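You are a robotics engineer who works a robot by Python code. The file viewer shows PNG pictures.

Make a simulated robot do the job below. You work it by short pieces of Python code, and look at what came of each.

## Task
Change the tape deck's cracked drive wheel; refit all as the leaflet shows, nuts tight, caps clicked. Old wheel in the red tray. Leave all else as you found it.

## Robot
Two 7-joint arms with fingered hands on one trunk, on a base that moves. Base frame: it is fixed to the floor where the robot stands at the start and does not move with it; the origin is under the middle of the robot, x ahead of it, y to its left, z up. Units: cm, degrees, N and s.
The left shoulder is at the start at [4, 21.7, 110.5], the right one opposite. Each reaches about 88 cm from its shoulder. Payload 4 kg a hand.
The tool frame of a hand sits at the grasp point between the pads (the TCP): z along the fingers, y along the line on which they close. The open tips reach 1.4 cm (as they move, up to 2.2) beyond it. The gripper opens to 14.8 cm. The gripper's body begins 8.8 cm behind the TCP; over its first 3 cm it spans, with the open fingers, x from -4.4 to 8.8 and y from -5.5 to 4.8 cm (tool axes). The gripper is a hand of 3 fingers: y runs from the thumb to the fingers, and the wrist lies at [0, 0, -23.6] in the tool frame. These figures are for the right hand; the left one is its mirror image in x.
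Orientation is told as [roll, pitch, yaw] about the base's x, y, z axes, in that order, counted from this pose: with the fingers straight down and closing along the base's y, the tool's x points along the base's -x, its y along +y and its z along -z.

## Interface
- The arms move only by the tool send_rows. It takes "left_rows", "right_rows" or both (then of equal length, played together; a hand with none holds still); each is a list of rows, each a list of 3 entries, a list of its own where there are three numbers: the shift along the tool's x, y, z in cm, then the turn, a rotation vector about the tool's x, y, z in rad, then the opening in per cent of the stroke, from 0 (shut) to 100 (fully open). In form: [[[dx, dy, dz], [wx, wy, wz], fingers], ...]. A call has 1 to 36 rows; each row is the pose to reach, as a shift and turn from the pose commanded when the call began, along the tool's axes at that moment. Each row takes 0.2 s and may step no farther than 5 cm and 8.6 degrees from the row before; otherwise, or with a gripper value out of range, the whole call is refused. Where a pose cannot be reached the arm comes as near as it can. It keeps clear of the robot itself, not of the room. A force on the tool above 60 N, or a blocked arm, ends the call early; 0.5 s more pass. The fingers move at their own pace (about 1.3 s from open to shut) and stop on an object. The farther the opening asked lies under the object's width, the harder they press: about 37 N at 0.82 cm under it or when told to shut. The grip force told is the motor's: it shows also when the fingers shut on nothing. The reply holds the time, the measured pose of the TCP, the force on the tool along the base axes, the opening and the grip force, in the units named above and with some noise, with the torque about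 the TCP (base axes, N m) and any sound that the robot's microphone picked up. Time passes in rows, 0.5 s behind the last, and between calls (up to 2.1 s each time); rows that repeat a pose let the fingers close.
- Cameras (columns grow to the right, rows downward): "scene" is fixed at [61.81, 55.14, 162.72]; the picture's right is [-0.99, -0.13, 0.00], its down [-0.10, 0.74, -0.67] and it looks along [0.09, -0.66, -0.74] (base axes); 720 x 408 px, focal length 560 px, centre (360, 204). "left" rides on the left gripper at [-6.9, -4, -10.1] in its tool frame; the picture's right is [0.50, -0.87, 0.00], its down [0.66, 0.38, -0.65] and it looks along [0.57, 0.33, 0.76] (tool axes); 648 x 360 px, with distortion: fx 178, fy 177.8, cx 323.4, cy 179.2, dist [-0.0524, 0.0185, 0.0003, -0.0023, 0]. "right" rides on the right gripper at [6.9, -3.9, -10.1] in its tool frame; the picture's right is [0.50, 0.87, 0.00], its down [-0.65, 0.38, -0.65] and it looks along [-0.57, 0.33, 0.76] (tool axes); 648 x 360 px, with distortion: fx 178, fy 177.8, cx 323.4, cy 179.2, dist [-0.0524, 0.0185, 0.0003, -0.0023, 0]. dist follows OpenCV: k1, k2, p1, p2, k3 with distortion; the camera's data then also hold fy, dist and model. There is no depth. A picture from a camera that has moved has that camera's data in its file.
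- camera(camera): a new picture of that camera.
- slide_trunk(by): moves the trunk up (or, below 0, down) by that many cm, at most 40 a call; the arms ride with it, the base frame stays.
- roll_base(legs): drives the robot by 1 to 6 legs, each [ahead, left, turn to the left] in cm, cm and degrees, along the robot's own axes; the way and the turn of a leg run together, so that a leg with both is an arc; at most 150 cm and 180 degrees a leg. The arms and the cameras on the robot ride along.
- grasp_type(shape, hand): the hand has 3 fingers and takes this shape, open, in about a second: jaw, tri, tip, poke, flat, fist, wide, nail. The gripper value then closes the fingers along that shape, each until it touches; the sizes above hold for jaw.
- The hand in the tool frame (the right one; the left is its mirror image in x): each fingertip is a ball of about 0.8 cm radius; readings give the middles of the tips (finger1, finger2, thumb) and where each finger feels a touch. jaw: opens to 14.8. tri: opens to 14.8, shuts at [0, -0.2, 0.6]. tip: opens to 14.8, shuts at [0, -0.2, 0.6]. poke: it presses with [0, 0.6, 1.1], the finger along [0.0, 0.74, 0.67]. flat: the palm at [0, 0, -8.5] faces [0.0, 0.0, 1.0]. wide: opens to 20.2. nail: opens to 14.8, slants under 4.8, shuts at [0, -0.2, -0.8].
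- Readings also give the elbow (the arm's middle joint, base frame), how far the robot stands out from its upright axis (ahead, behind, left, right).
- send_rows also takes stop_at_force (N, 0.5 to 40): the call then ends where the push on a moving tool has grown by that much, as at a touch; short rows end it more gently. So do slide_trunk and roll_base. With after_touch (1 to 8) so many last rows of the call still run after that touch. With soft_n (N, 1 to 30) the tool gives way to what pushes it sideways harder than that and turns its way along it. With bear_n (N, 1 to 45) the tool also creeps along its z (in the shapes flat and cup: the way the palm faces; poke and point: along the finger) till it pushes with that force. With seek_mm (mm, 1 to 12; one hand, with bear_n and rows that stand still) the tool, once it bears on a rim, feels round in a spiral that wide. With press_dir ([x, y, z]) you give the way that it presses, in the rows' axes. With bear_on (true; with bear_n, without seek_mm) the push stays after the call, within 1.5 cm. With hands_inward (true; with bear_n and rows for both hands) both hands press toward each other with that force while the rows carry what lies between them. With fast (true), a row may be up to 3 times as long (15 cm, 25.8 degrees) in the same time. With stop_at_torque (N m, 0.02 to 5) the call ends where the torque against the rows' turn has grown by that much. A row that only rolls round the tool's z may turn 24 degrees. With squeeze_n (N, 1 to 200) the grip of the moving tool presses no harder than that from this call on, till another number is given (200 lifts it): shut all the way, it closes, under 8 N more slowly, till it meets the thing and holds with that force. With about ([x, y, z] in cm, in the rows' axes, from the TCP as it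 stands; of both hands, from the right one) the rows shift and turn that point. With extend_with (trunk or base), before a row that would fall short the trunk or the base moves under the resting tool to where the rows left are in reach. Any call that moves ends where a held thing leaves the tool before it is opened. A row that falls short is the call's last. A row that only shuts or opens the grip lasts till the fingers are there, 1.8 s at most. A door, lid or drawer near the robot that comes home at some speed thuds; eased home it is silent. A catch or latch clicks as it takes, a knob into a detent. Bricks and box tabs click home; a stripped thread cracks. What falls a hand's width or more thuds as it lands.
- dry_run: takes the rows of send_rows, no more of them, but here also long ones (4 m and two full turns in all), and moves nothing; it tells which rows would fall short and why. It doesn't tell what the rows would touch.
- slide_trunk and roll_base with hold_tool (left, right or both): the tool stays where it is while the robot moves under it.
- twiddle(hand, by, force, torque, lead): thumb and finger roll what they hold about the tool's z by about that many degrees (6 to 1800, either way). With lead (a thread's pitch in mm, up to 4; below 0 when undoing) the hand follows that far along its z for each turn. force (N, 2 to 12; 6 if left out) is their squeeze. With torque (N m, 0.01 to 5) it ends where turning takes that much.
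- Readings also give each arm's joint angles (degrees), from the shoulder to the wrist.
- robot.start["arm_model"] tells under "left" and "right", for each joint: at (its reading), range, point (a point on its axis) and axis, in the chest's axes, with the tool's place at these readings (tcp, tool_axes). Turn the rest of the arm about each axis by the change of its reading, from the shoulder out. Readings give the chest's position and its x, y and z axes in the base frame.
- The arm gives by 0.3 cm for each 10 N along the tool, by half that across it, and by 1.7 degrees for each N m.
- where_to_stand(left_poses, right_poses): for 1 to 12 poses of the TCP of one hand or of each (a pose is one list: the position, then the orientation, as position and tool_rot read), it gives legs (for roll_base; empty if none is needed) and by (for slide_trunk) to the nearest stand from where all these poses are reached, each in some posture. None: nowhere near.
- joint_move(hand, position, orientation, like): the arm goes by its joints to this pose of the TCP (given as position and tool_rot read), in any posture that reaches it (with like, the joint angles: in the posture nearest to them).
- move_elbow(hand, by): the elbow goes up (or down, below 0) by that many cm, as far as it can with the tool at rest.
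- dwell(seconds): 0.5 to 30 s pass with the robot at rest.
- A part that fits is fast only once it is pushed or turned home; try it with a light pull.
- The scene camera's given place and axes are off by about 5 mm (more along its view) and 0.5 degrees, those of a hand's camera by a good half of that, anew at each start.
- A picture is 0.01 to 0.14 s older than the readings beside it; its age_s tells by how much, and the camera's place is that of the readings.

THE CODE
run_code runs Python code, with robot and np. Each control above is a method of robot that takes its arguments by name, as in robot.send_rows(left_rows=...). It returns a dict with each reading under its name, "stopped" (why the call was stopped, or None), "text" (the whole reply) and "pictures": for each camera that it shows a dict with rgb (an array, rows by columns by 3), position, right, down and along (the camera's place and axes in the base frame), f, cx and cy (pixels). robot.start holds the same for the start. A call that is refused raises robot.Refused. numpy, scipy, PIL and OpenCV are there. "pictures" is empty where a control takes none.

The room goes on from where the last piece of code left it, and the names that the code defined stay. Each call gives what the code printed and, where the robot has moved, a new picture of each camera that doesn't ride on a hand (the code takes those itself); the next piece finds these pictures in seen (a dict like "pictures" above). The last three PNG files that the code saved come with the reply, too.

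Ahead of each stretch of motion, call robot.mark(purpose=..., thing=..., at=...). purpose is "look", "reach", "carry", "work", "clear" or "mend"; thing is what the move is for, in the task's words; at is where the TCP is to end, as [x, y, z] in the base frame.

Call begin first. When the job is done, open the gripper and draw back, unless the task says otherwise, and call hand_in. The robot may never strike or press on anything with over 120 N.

Request:
begin()

```text
The code runs in /workdir/runs/start0.
time_s: 0.0
left_position: [45.02, 4.24, 101.44]
left_tool_rot: [0.0, 0.2, -0.1]
left_wrist_force: [-1.0, 0.0, 0.1]
left_moment: [-0.02, -0.02, -0.01]
left_width: 14.81
left_gripper_force: 0.1
left_shape: jaw
left_fingertips: [[-7.21, 4.08, 0.61], [7.06, 4.13, 0.65], [-0.01, -8.25, 0.64]]
left_joint angles: [110.5, 19.8, -90.7, 99.9, -107.4, 113.4, -46.9]
left_elbow: [36.85, 31.02, 122.82]
right_position: [34.07, -29.72, 95.55]
right_tool_rot: [0.2, 0.1, 0.0]
right_wrist_force: [-0.3, 0.6, -0.2]
right_moment: [0.01, -0.03, 0.03]
right_width: 14.78
right_gripper_force: 0.0
right_shape: jaw
right_fingertips: [[7.16, 4.08, 0.61], [-7.15, 4.06, 0.63], [0.0, -8.21, 0.62]]
right_joint angles: [89.1, 65.4, -68.4, 133.5, -124.8, 133.0, 110.9]
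right_elbow: [21.83, -53.76, 111.1]
trunk travel left (down, up): [-27.5, 23.1]
robot x, y, heading: [0.05, 0.25, 0.1]
stands out: [54.5, 27.6, 36.7, 60.8]
chest position: [0.54, -0.14, 110.36]
chest axes: [[1.0, 0.0, -0.0041], [0.0, 1.0, 0.0013], [0.0041, -0.0013, 1.0]]
at 0 s; pictures: scene
```

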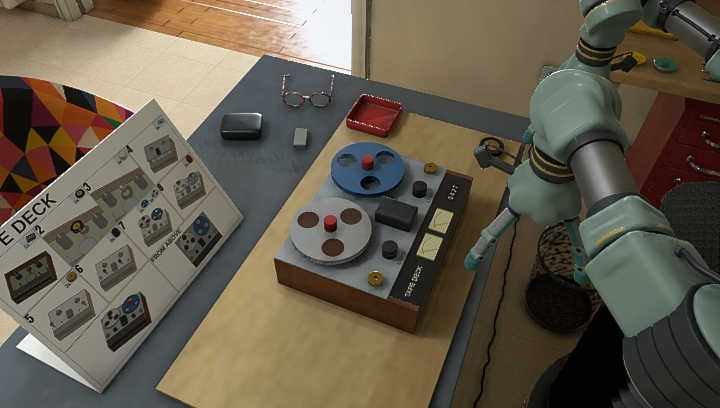

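```python
from PIL import Image
import cv2, json
print(robot.start.keys())
print(json.dumps(robot.start['arm_model'],default=lambda o:o.tolist()))
P={}
for c in ['scene','left','right']:
    r=robot.camera(camera=c)
    p=r['pictures'][c]; P[c]=p
    print(c,{k:v for k,v in p.items() if k!='rgb'})
    im=Image.fromarray(p['rgb']); im.resize((im.width*2,im.height*2),Image.LANCZOS).save(f'{c}0.png')
```

```text
dict_keys(['stopped', 'text', 'time_s', 'left_position', 'left_tool_rot', 'left_wrist_force', 'left_moment', 'left_width', 'left_gripper_force', 'left_shape', 'left_fingertips', 'left_joint angles', 'left_elbow', 'right_position', 'right_tool_rot', 'right_wrist_force', 'right_moment', 'right_width', 'right_gripper_force', 'right_shape', 'right_fingertips', 'right_joint angles', 'right_elbow', 'trunk travel left (down, up)', 'robot x, y, heading', 'stands out', 'chest position', 'chest axes', 'pictures', 'arm_model'])
{"left": {"at": [110.5, 19.85, -90.75, 99.85, -107.39, 113.41, -46.89], "range": [[-66.0, 170.0], [-23.0, 147.0], [-147.0, 147.0], [2.0, 144.0], [-164.0, 164.0], [-164.0, 164.0], [-172.0, 172.0]], "point": [[3.55, 14.78, 0.08], [3.55, 21.8, 0.07], [13.19, 25.52, 3.71], [36.64, 31.39, 12.55], [40.9, 23.16, 14.04], [44.05, 4.56, 15.0], [44.09, 4.55, 9.5]], "axis": [[0.0, -1.0, 0.0013], [-0.3541, 0.0012, 0.9352], [-0.8797, -0.3399, -0.3326], [0.3499, 0.0111, -0.9367], [-0.1669, 0.9847, -0.0507], [0.5877, 0.6335, 0.5033], [-0.0072, 0.0018, 1.0]], "slides": [false, false, false, false, false, false, false], "tcp": [44.22, 4.52, -8.57], "tool_axes": [[-1.0, -0.0008, -0.0072], [-0.0007, 1.0, -0.0018], [0.0072, -0.0018, -1.0]]}, "right": {"at": [89.1, 65.37, -68.35, 133.53, -124.8, 133.04, 110.95], "range": [[-66.0, 170.0], [-23.0, 147.0], [-147.0, 147.0], [2.0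, 144.0], [-164.0, 164.0], [-164.0, 164.0], [-172.0, 172.0]], "point": [[3.55, -14.5, 0.12], [3.55, -21.51, 0.12], [8.11, -31.47, 0.08], [21.32, -53.55, 1.07], [26.91, -46.66, 4.14], [33.12, -29.52, 9.09], [33.16, -29.53, 3.59]], "axis": [[0.0, -1.0, 0.0013], [-0.0116, -0.0013, -0.9999], [0.4168, -0.909, -0.0037], [-0.3245, -0.1526, 0.9335], [0.3286, 0.9072, 0.2625], [-0.306, 0.8079, -0.5037], [0.0072, -0.0016, -1.0]], "slides": [false, false, false, false, false, false, false], "tcp": [33.29, -29.56, -14.47], "tool_axes": [[-1.0, -0.0001, -0.0073], [-0.0001, 1.0, -0.0016], [0.0072, -0.0016, -1.0]]}}
scene {'position': array([ 61.81,  55.14, 162.72]), 'right': array([-0.9914, -0.1311,  0.    ]), 'down': array([-0.0974,  0.7365, -0.6694]), 'along': array([ 0.0877, -0.6637, -0.7429]), 'f': 560.5, 'cx': 360.0, 'cy': 204.0, 'age_s': 0.128}
left {'position': array([ 52.01,   0.2 , 111.65]), 'right': array([-0.4998, -0.8661,  0.0015]), 'down': array([-0.6543,  0.3787,  0.6545]), 'along': array([-0.5675,  0.3262, -0.7561]), 'f': 178.0, 'cx': 323.4, 'cy': 179.2, 'fy': 177.8, 'dist': array([-0.0524,  0.0185,  0.0003, -0.0023,  0.    ]), 'model': 'radial', 'age_s': 0.114}
right {'position': array([ 27.06, -33.67, 105.67]), 'right': array([-0.5008,  0.8656,  0.0029]), 'down': array([0.6559, 0.3771, 0.6539]), 'along': array([ 0.5649,  0.3294, -0.7565]), 'f': 178.0, 'cx': 323.4, 'cy': 179.2, 'fy': 177.8, 'dist': array([-0.0524,  0.0185,  0.0003, -0.0023,  0.    ]), 'model': 'radial', 'age_s': 0.117}
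at 0 s; pictures: scene0.png, left0.png, right0.png
```

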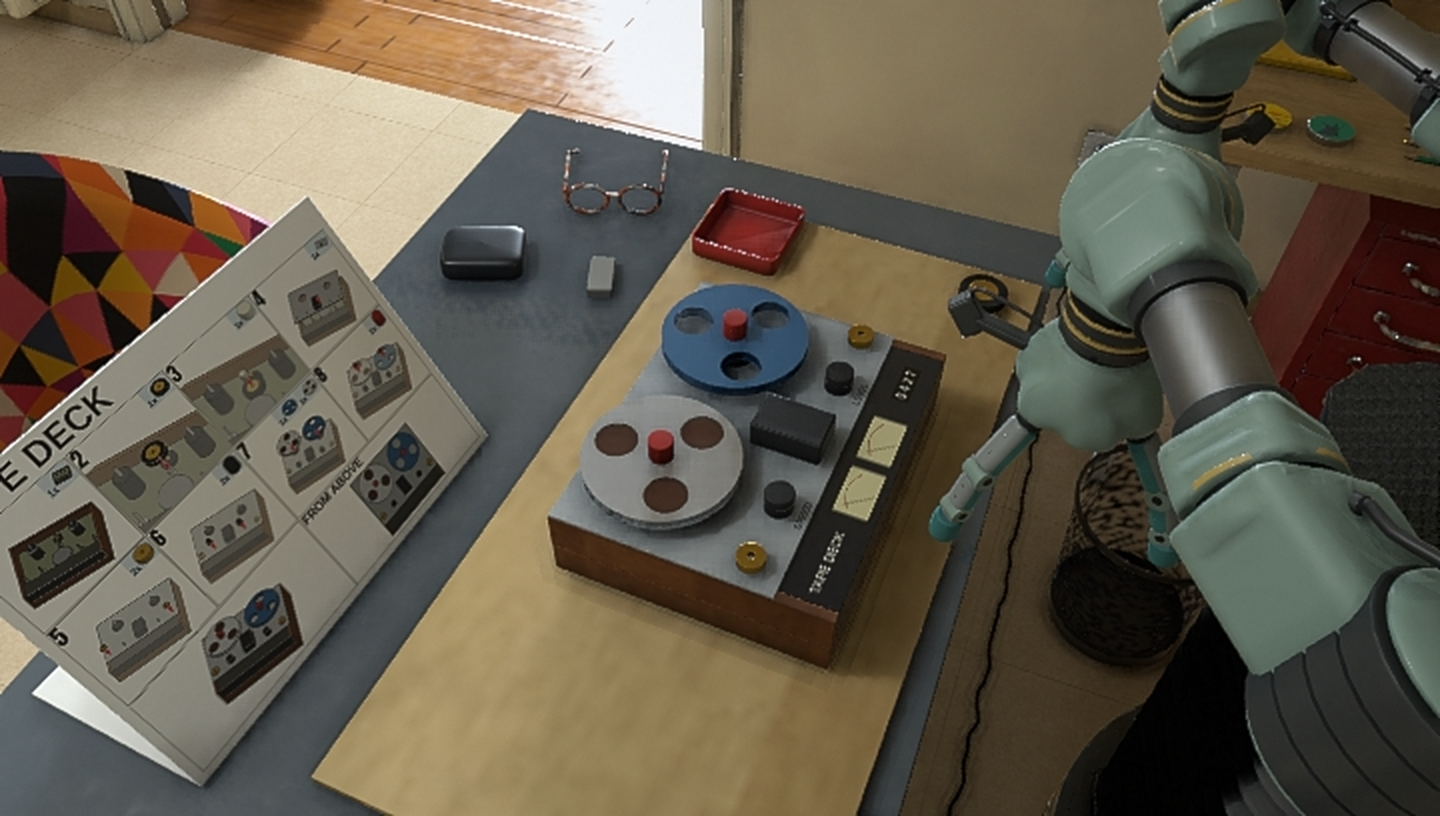

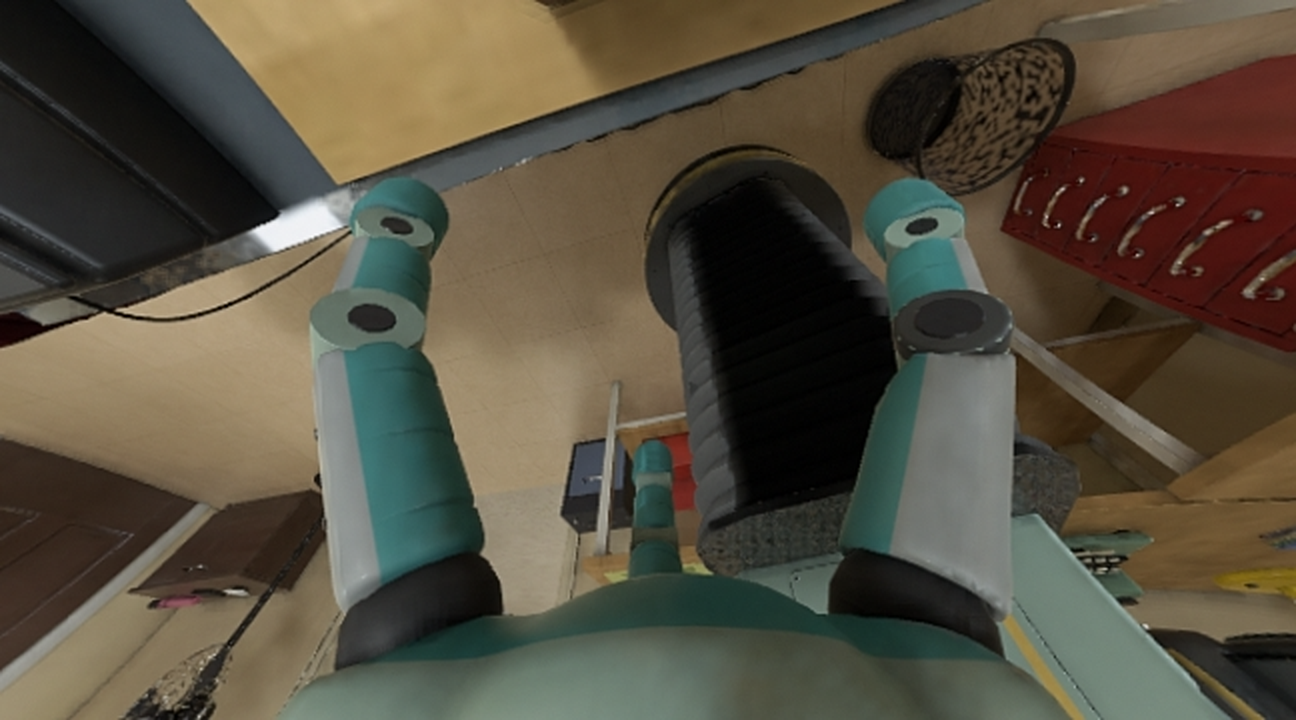

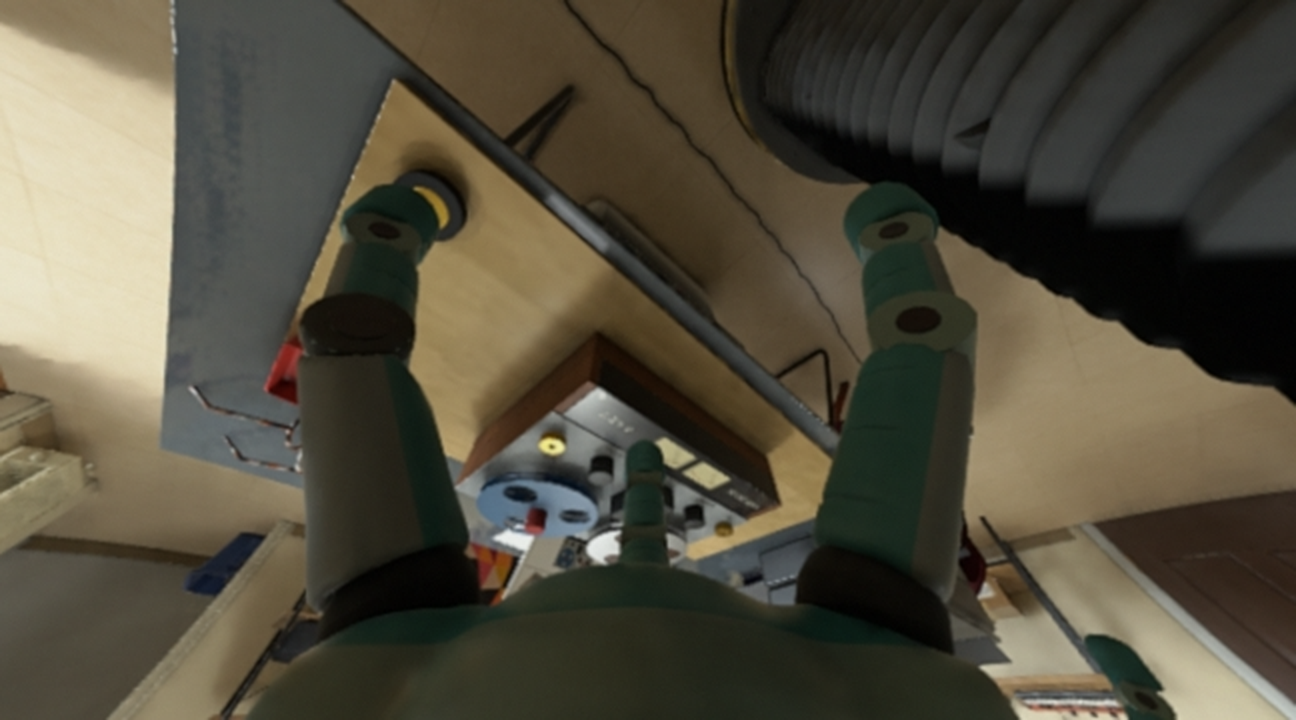

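```python
def avg(c,n=8):
    ims=[];
    for i in range(n):
        p=robot.camera(camera=c)['pictures'][c]; ims.append(p['rgb'].astype(float))
    p=dict(p); p['rgb']=np.clip(np.mean(ims,0),0,255).astype(np.uint8); p['std']=np.std(ims,0).mean()
    return p
S0=avg('scene',12); print(S0['std'])
def crop(p,x0,y0,x1,y1,s,name):
    im=p['rgb'][y0:y1,x0:x1]
    im=cv2.resize(im,None,fx=s,fy=s,interpolation=cv2.INTER_CUBIC)
    Image.fromarray(im).save(name)
crop(S0,0,90,250,400,4,'a.png')
crop(S0,260,80,540,345,4.5,'b.png')
# rectify
src=np.float32([[153.5,98.5],[244,217],[102,391.5],[-30,270]])
```

```text
0.7154568108595217
at 0 s; pictures: a.png, b.png
```

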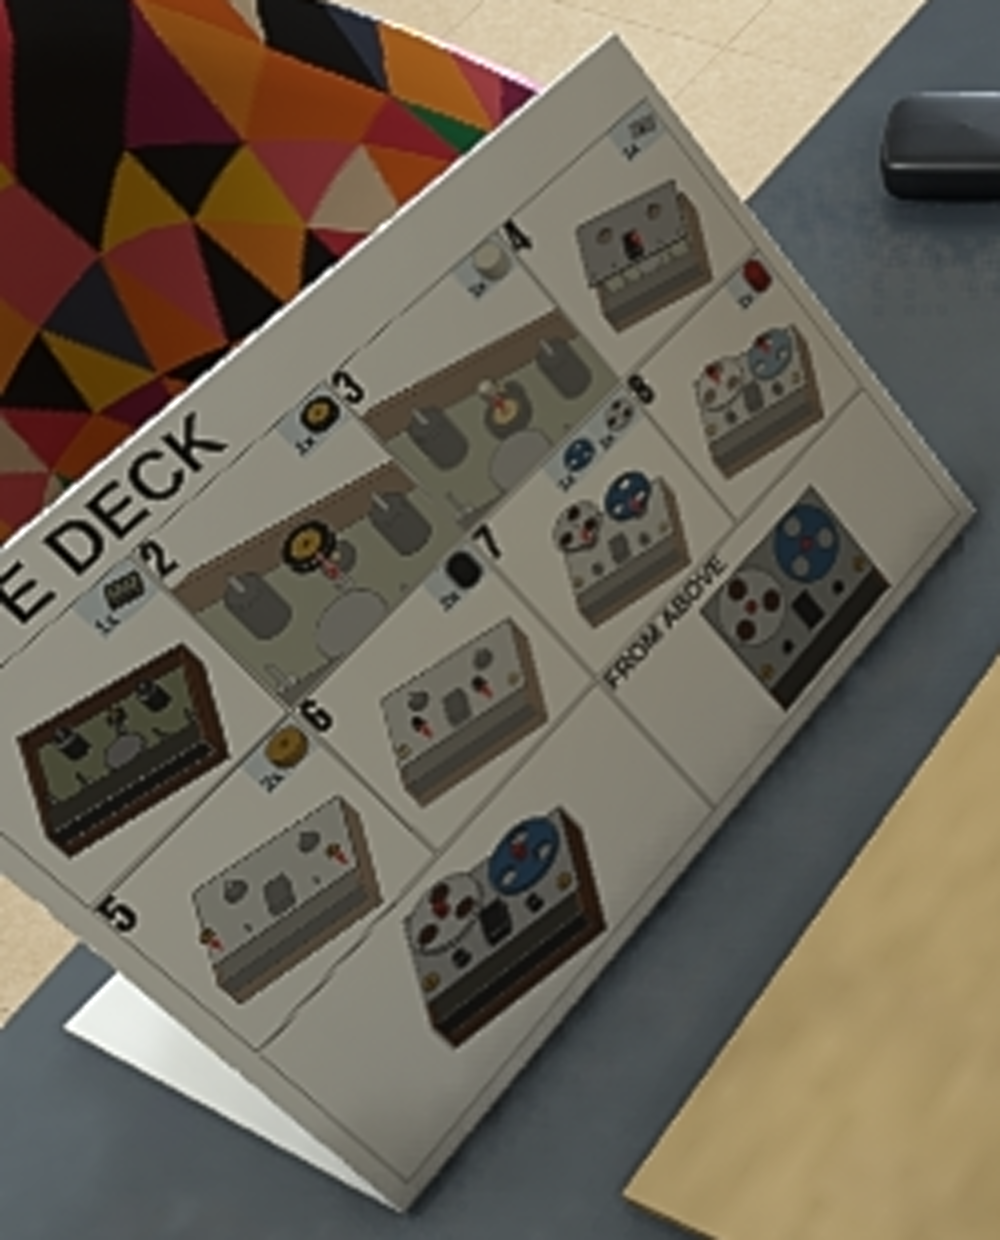

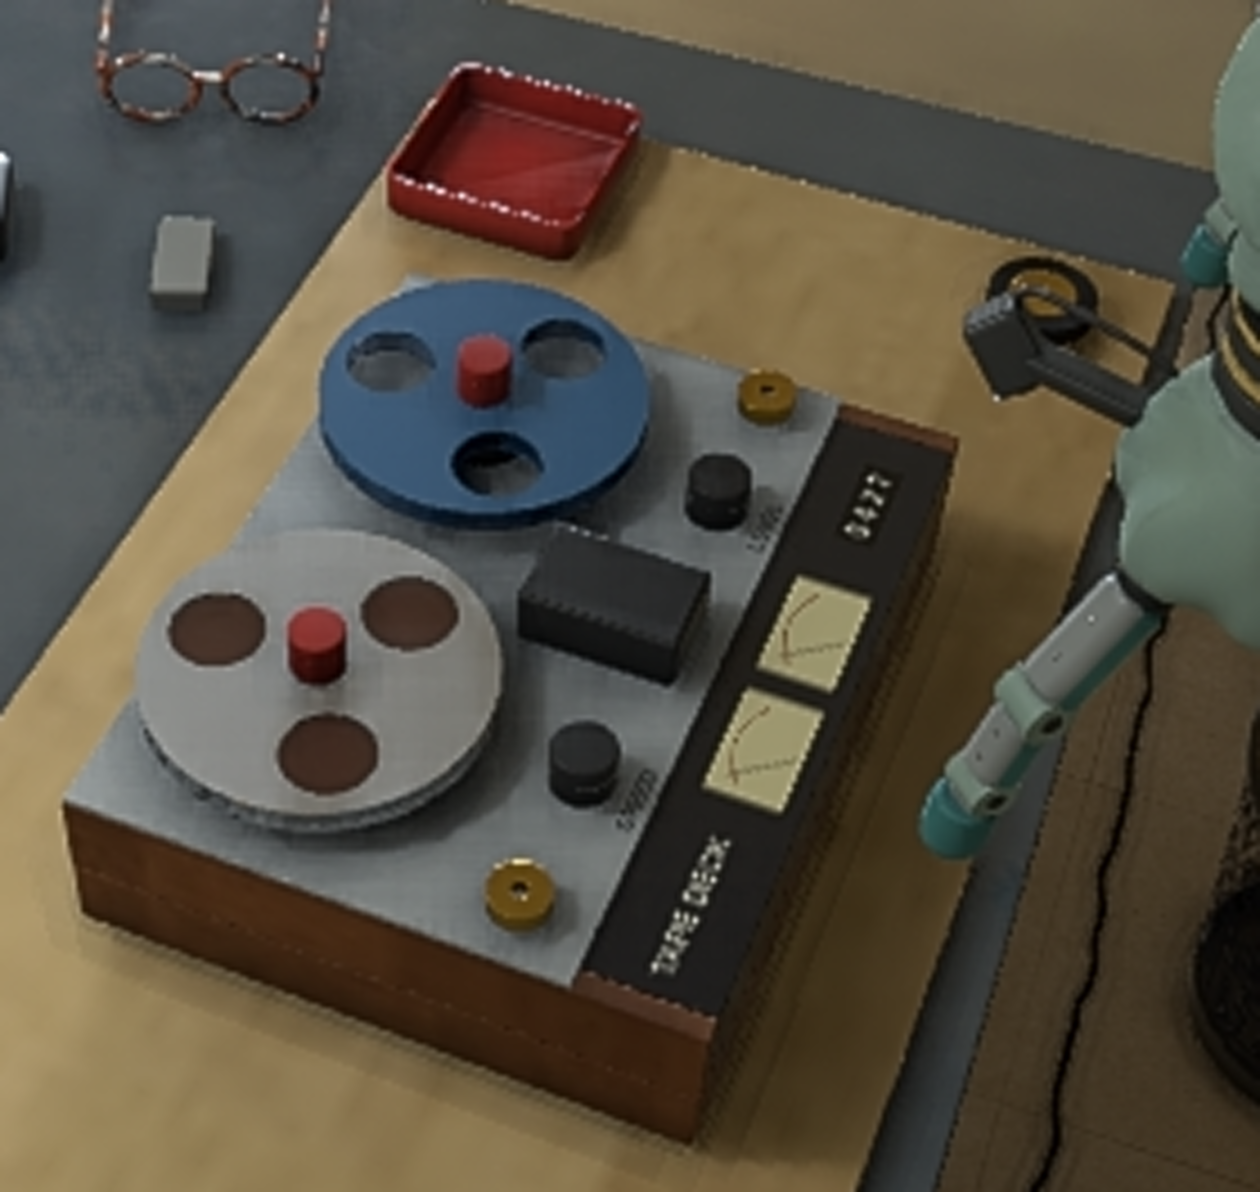

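```python
src=np.float32([[-150,690],[615,35],[977,512],[403,1213]])/4+np.float32([0,90])-0.375
dst=np.float32([[0,0],[1680,0],[1680,1188],[0,1188]])
H=cv2.getPerspectiveTransform(src,dst)
w=cv2.warpPerspective(S0['rgb'],H,(1680,1188),flags=cv2.INTER_CUBIC)
w=np.clip((w/255.)**0.8*1.4*255,0,255).astype(np.uint8)
Image.fromarray(w).save('a.png')
```

```text
at 0 s; pictures: a.png
```

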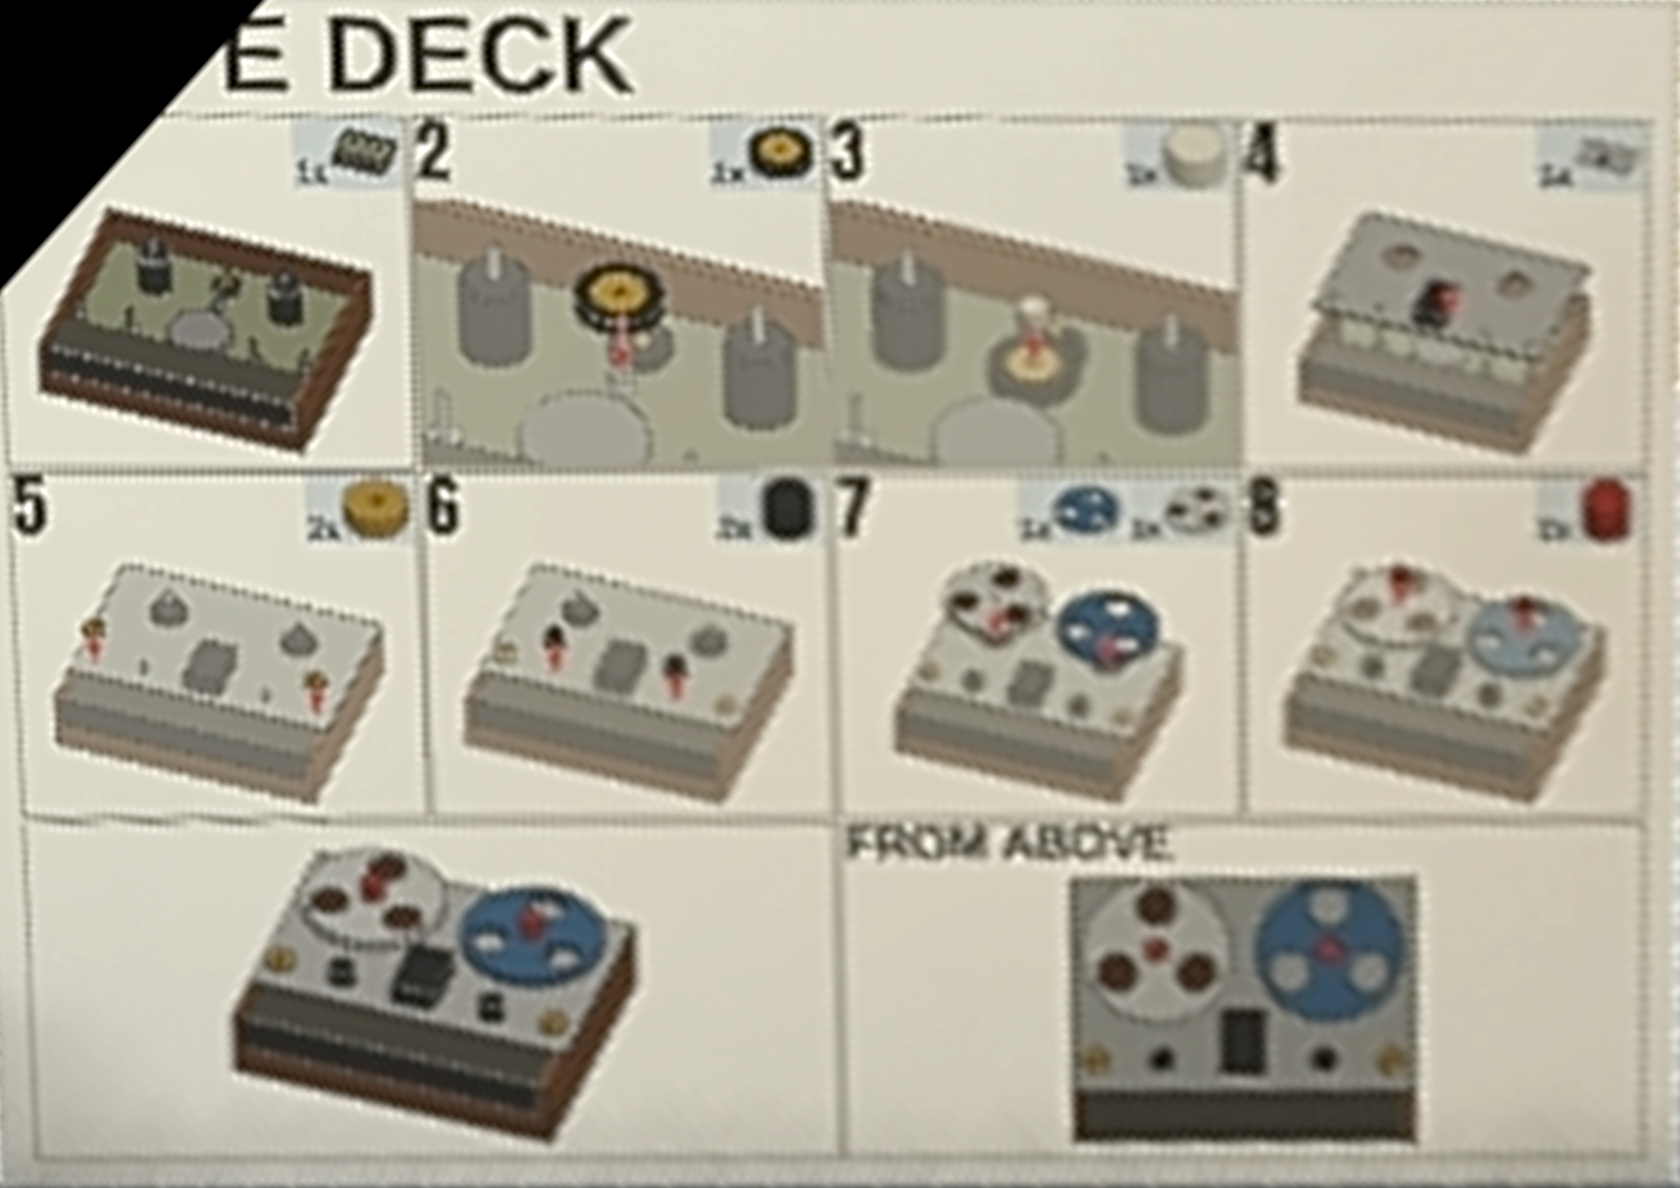

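```python
R0=avg('right',8); L0=avg('left',4)
crop(R0,220,150,410,290,7,'a.png')
crop(R0,120,20,260,220,6,'b.png')
def ray(p,u,v):
    if 'dist' in p:
        K=np.array([[p['f'],0,p['cx']],[0,p['fy'],p['cy']],[0,0,1]])
        x,y=cv2.undistortPointsIter(np.array([[[u,v]]],float),K,np.array(p['dist'],float),None,None,(3,100,1e-9))[0,0]
    else: x,y=(u-p['cx'])/p['f'],(v-p['cy'])/p['f']
    d=np.array(p['along'])+x*np.array(p['right'])+y*np.array(p['down'])
    return np.array(p['position'],float),d/np.linalg.norm(d)
def onz(p,u,v,z):
    o,d=ray(p,u,v); return o+d*(z-o[2])/d[2]
def proj(p,X):
    X=np.atleast_2d(np.array(X,float))-p['position']
    c=np.stack([X@p['right'],X@p['down'],X@p['along']],1)
    x=c[:,0]/c[:,2]; y=c[:,1]/c[:,2]
    if 'dist' in p:
        k1,k2,p1,p2,k3=p['dist']; r2=x*x+y*y; f=1+k1*r2+k2*r2*r2+k3*r2**3
        x,y=x*f+2*p1*x*y+p2*(r2+2*x*x), y*f+p1*(r2+2*y*y)+2*p2*x*y
        return np.stack([p['f']*x+p['cx'],p['fy']*y+p['cy']],1)
    return np.stack([p['f']*x+p['cx'],p['f']*y+p['cy']],1)
def tri(*obs):
    A=np.zeros((3,3));b=np.zeros(3);rs=[]
    for p,u,v in obs:
        o,d=ray(p,u,v); M=np.eye(3)-np.outer(d,d); A+=M;b+=M@o; rs.append((o,M))
    X=np.linalg.solve(A,b)
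    return X.round(2),[round(float(np.linalg.norm(M@(X-o))),2) for o,M in rs]
```

```text
at 0 s; pictures: a.png, b.png
```

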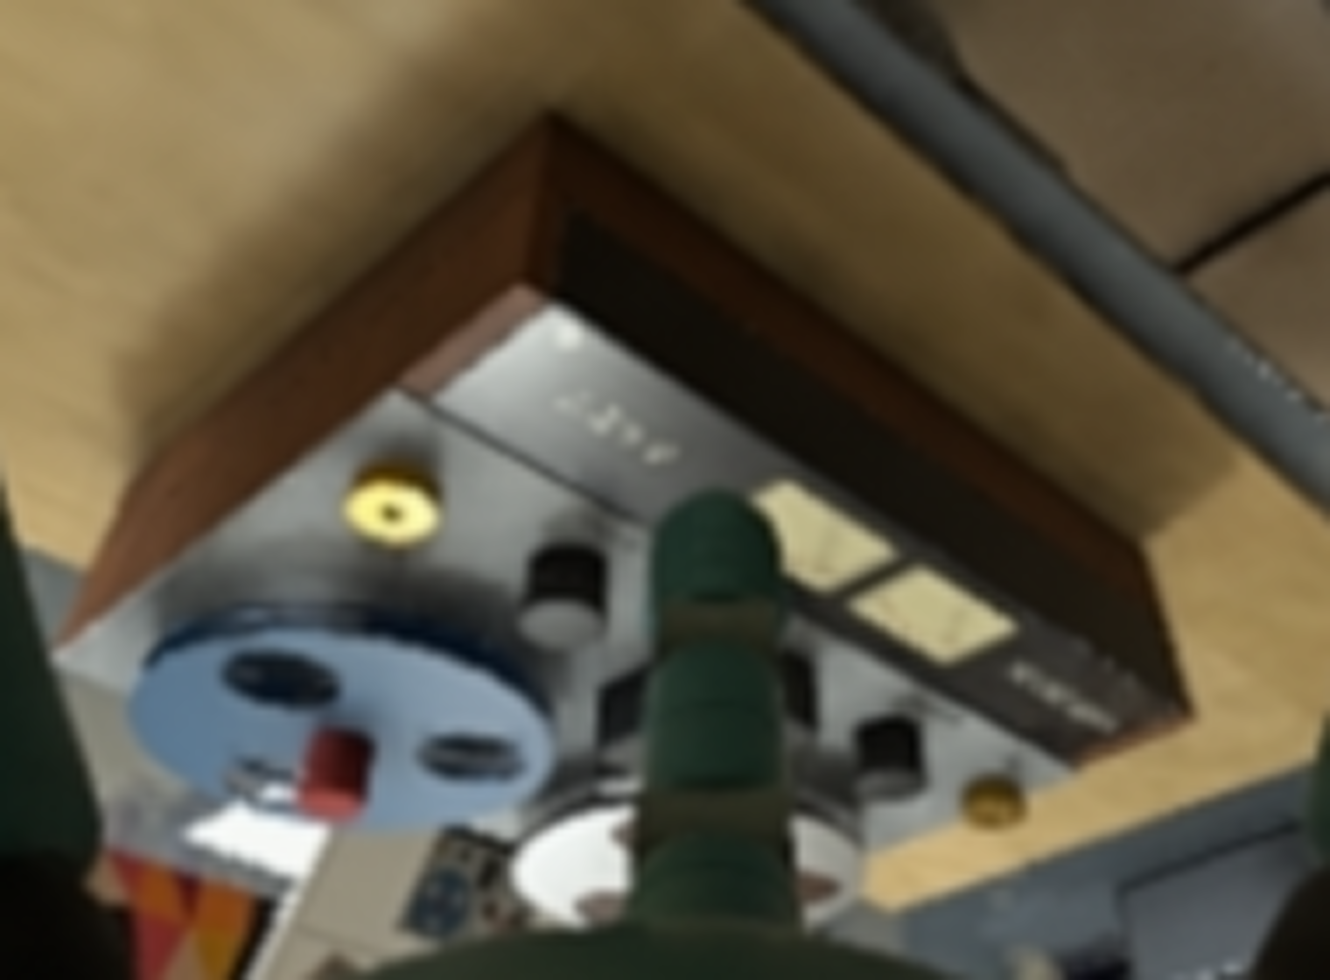

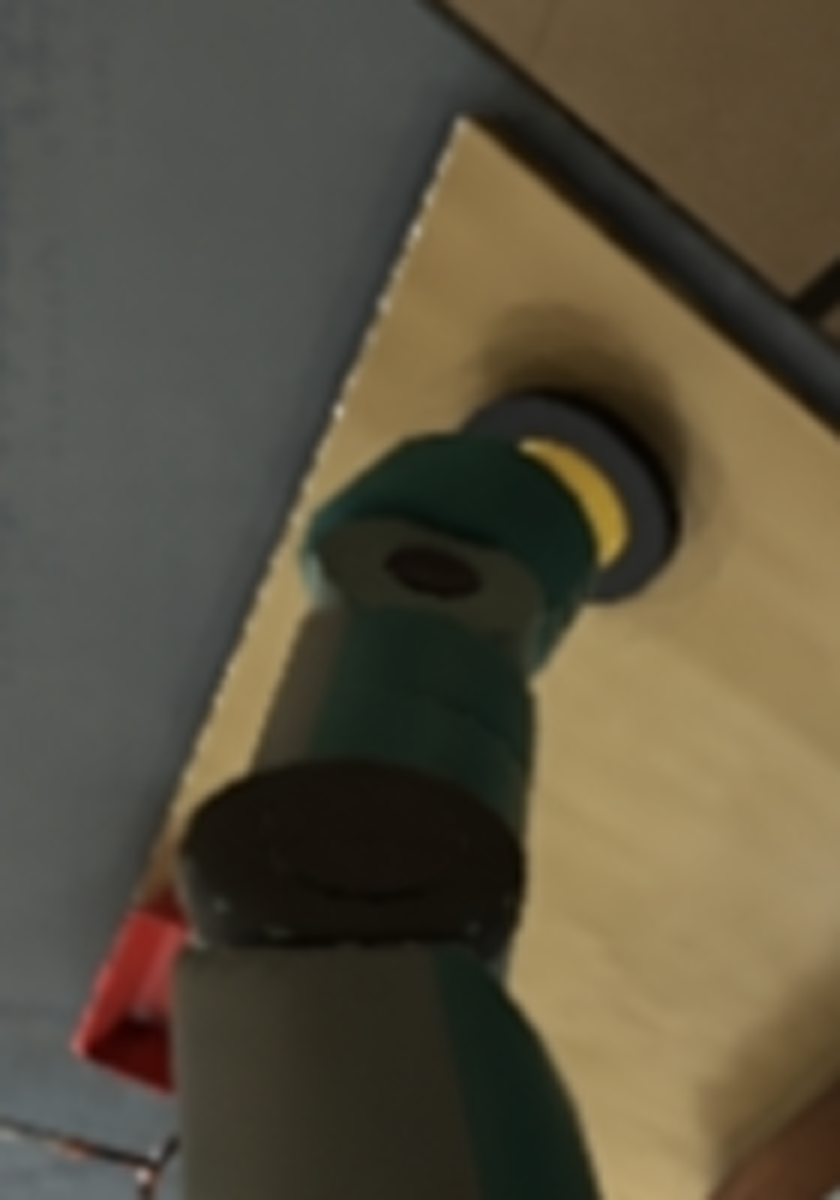

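```python
s=lambda X,Y:(S0,260+X/4.5,80+Y/4.5)
r=lambda X,Y:(R0,220+X/7-.5,150+Y/7-.5)
pts={'nutR':(s(767,388),r(392,513)),'nutL':(s(520,887),r(992,808)),'knobR':(s(719,476),r(563,620)),'knobL':(s(585,748),r(890,783)),
'capR':(s(485,353),r(332,802)),'FRtop':(s(958,440),r(525,283)),'FLtop':(s(714,1020),r(1195,715)),'FLbot':(s(692,1143),r(1143,540)),
'plateFR':(s(838,402),r(393,388)),'plateFL':(s(572,985),r(1075,772)),'plateBR':(s(408,276),r(55,655))}
for k,v in pts.items(): print(k,tri(*v))
print('board corner',tri((S0,260+1175/4.5,80+285/4.5),(R0,120+463/6-.5,20+118/6-.5)))
print('board far corner',tri((S0,625/4,90+1193/4),r(890,912)))
```

```text
nutR (array([ 58.34, -26.91,  84.14]), [0.11, 0.11])
nutL (array([66.1 ,  1.2 , 83.99]), [0.28, 0.28])
knobR (array([ 60.13, -20.52,  84.8 ]), [0.13, 0.13])
knobL (array([64.38, -5.06, 84.91]), [0.15, 0.15])
capR (array([ 70.68, -24.  ,  87.38]), [0.18, 0.18])
FRtop (array([ 49.6 , -26.78,  82.18]), [0.08, 0.08])
FLtop (array([58.31,  5.21, 82.59]), [0.44, 0.44])
FLbot (array([58.55,  5.55, 74.21]), [0.36, 0.36])
plateFR (array([ 55.06, -28.36,  82.37]), [0.03, 0.03])
plateFL (array([63.89,  4.23, 82.64]), [0.12, 0.12])
plateBR (array([ 75.58, -34.06,  82.43]), [0.14, 0.14])
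board corner (array([ 36.96, -48.95,  73.41]), [0.04, 0.04])
board far corner (array([99.77, 21.02, 74.31]), [0.28, 0.28])
at 0 s; pictures: none, as the robot has not moved
```

```python
def topview(p,z,xr,yr,res,name=None,grid=5):
    xs=np.arange(xr[1],xr[0],-res); ys=np.arange(yr[1],yr[0],-res)
    Y,X=np.meshgrid(ys,xs)
    W=np.stack([X.ravel(),Y.ravel(),np.full(X.size,z)],1)
    uv=proj(p,W)
    if 'dist' not in p: uv=uv-0.5
    c=(W-p['position']); d=c@p['along']; bad=d<0.3*np.linalg.norm(c,axis=1)
    uv[bad]=-10
    im=cv2.remap(p['rgb'],uv[:,0].reshape(X.shape).astype(np.float32),uv[:,1].reshape(X.shape).astype(np.float32),cv2.INTER_CUBIC)
    if grid:
        ov=im.copy()
        for x in np.arange(np.ceil(xr[0]/grid)*grid,xr[1],grid):
            j=int(round((xr[1]-x)/res)); cv2.line(ov,(0,j),(im.shape[1],j),(0,255,255),1); cv2.putText(im,'%g'%x,(0,j-2),0,0.45,(255,255,0),1);cv2.putText(ov,'%g'%x,(0,j-2),0,0.45,(255,255,0),1)
        for y in np.arange(np.ceil(yr[0]/grid)*grid,yr[1],grid):
            i=int(round((yr[1]-y)/res)); cv2.line(ov,(i,0),(i,im.shape[0]),(0,255,255),1); cv2.putText(im,'%g'%y,(i+2,12),0,0.45,(255,255,0),1);cv2.putText(ov,'%g'%y,(i+2,12),0,0.45,(255,255,0),1)
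        im=cv2.addWeighted(im,0.75,ov,0.25,0)
    if name: Image.fromarray(im).save(name)
    return im
topview(S0,74,(25,125),(-80,45),0.1,'a.png')
topview(L0,74,(25,90),(-20,60),0.1,'b.png');
```

```text
at 0 s; pictures: a.png, b.png
```

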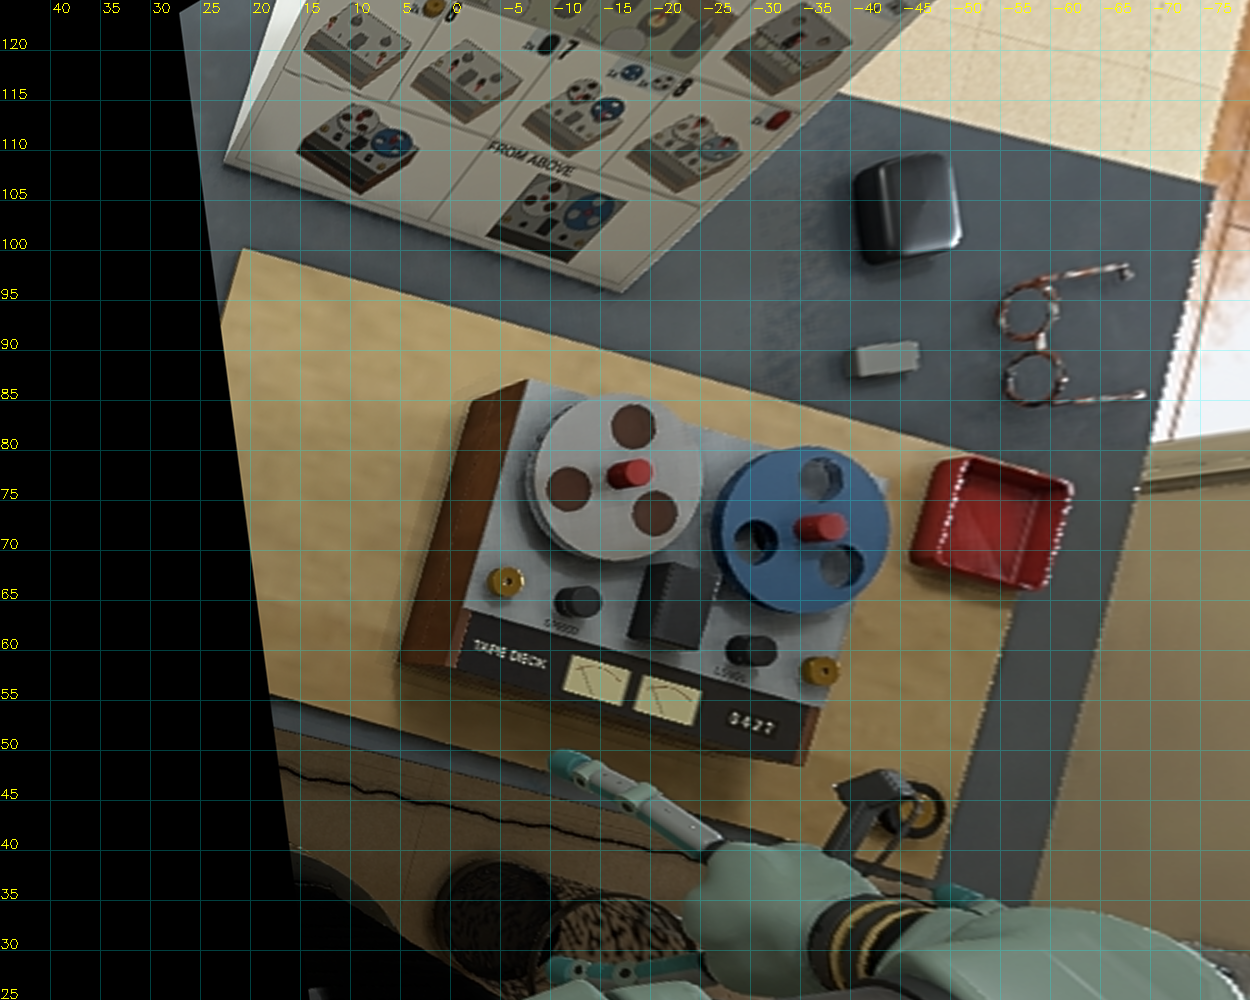

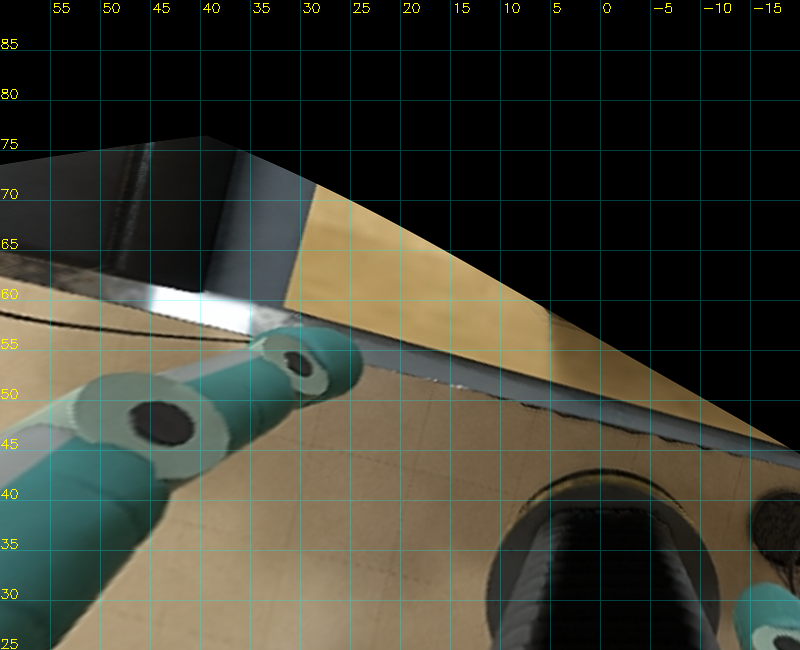

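```python
a=topview(R0,72,(-20,70),(-60,40),0.125)
b=topview(L0,72,(-20,70),(-60,40),0.125)
Image.fromarray(np.hstack([a,b])).save('a.png')
a=topview(R0,0,(-40,110),(-100,70),0.2,grid=10)
b=topview(L0,0,(-40,110),(-100,70),0.2,grid=10)
Image.fromarray(np.hstack([a,b])).save('b.png')
a=topview(S0,82.5,(45,90),(-40,12),0.05,grid=5,name='c.png')
```

```text
at 0 s; pictures: a.png, b.png, c.png
```

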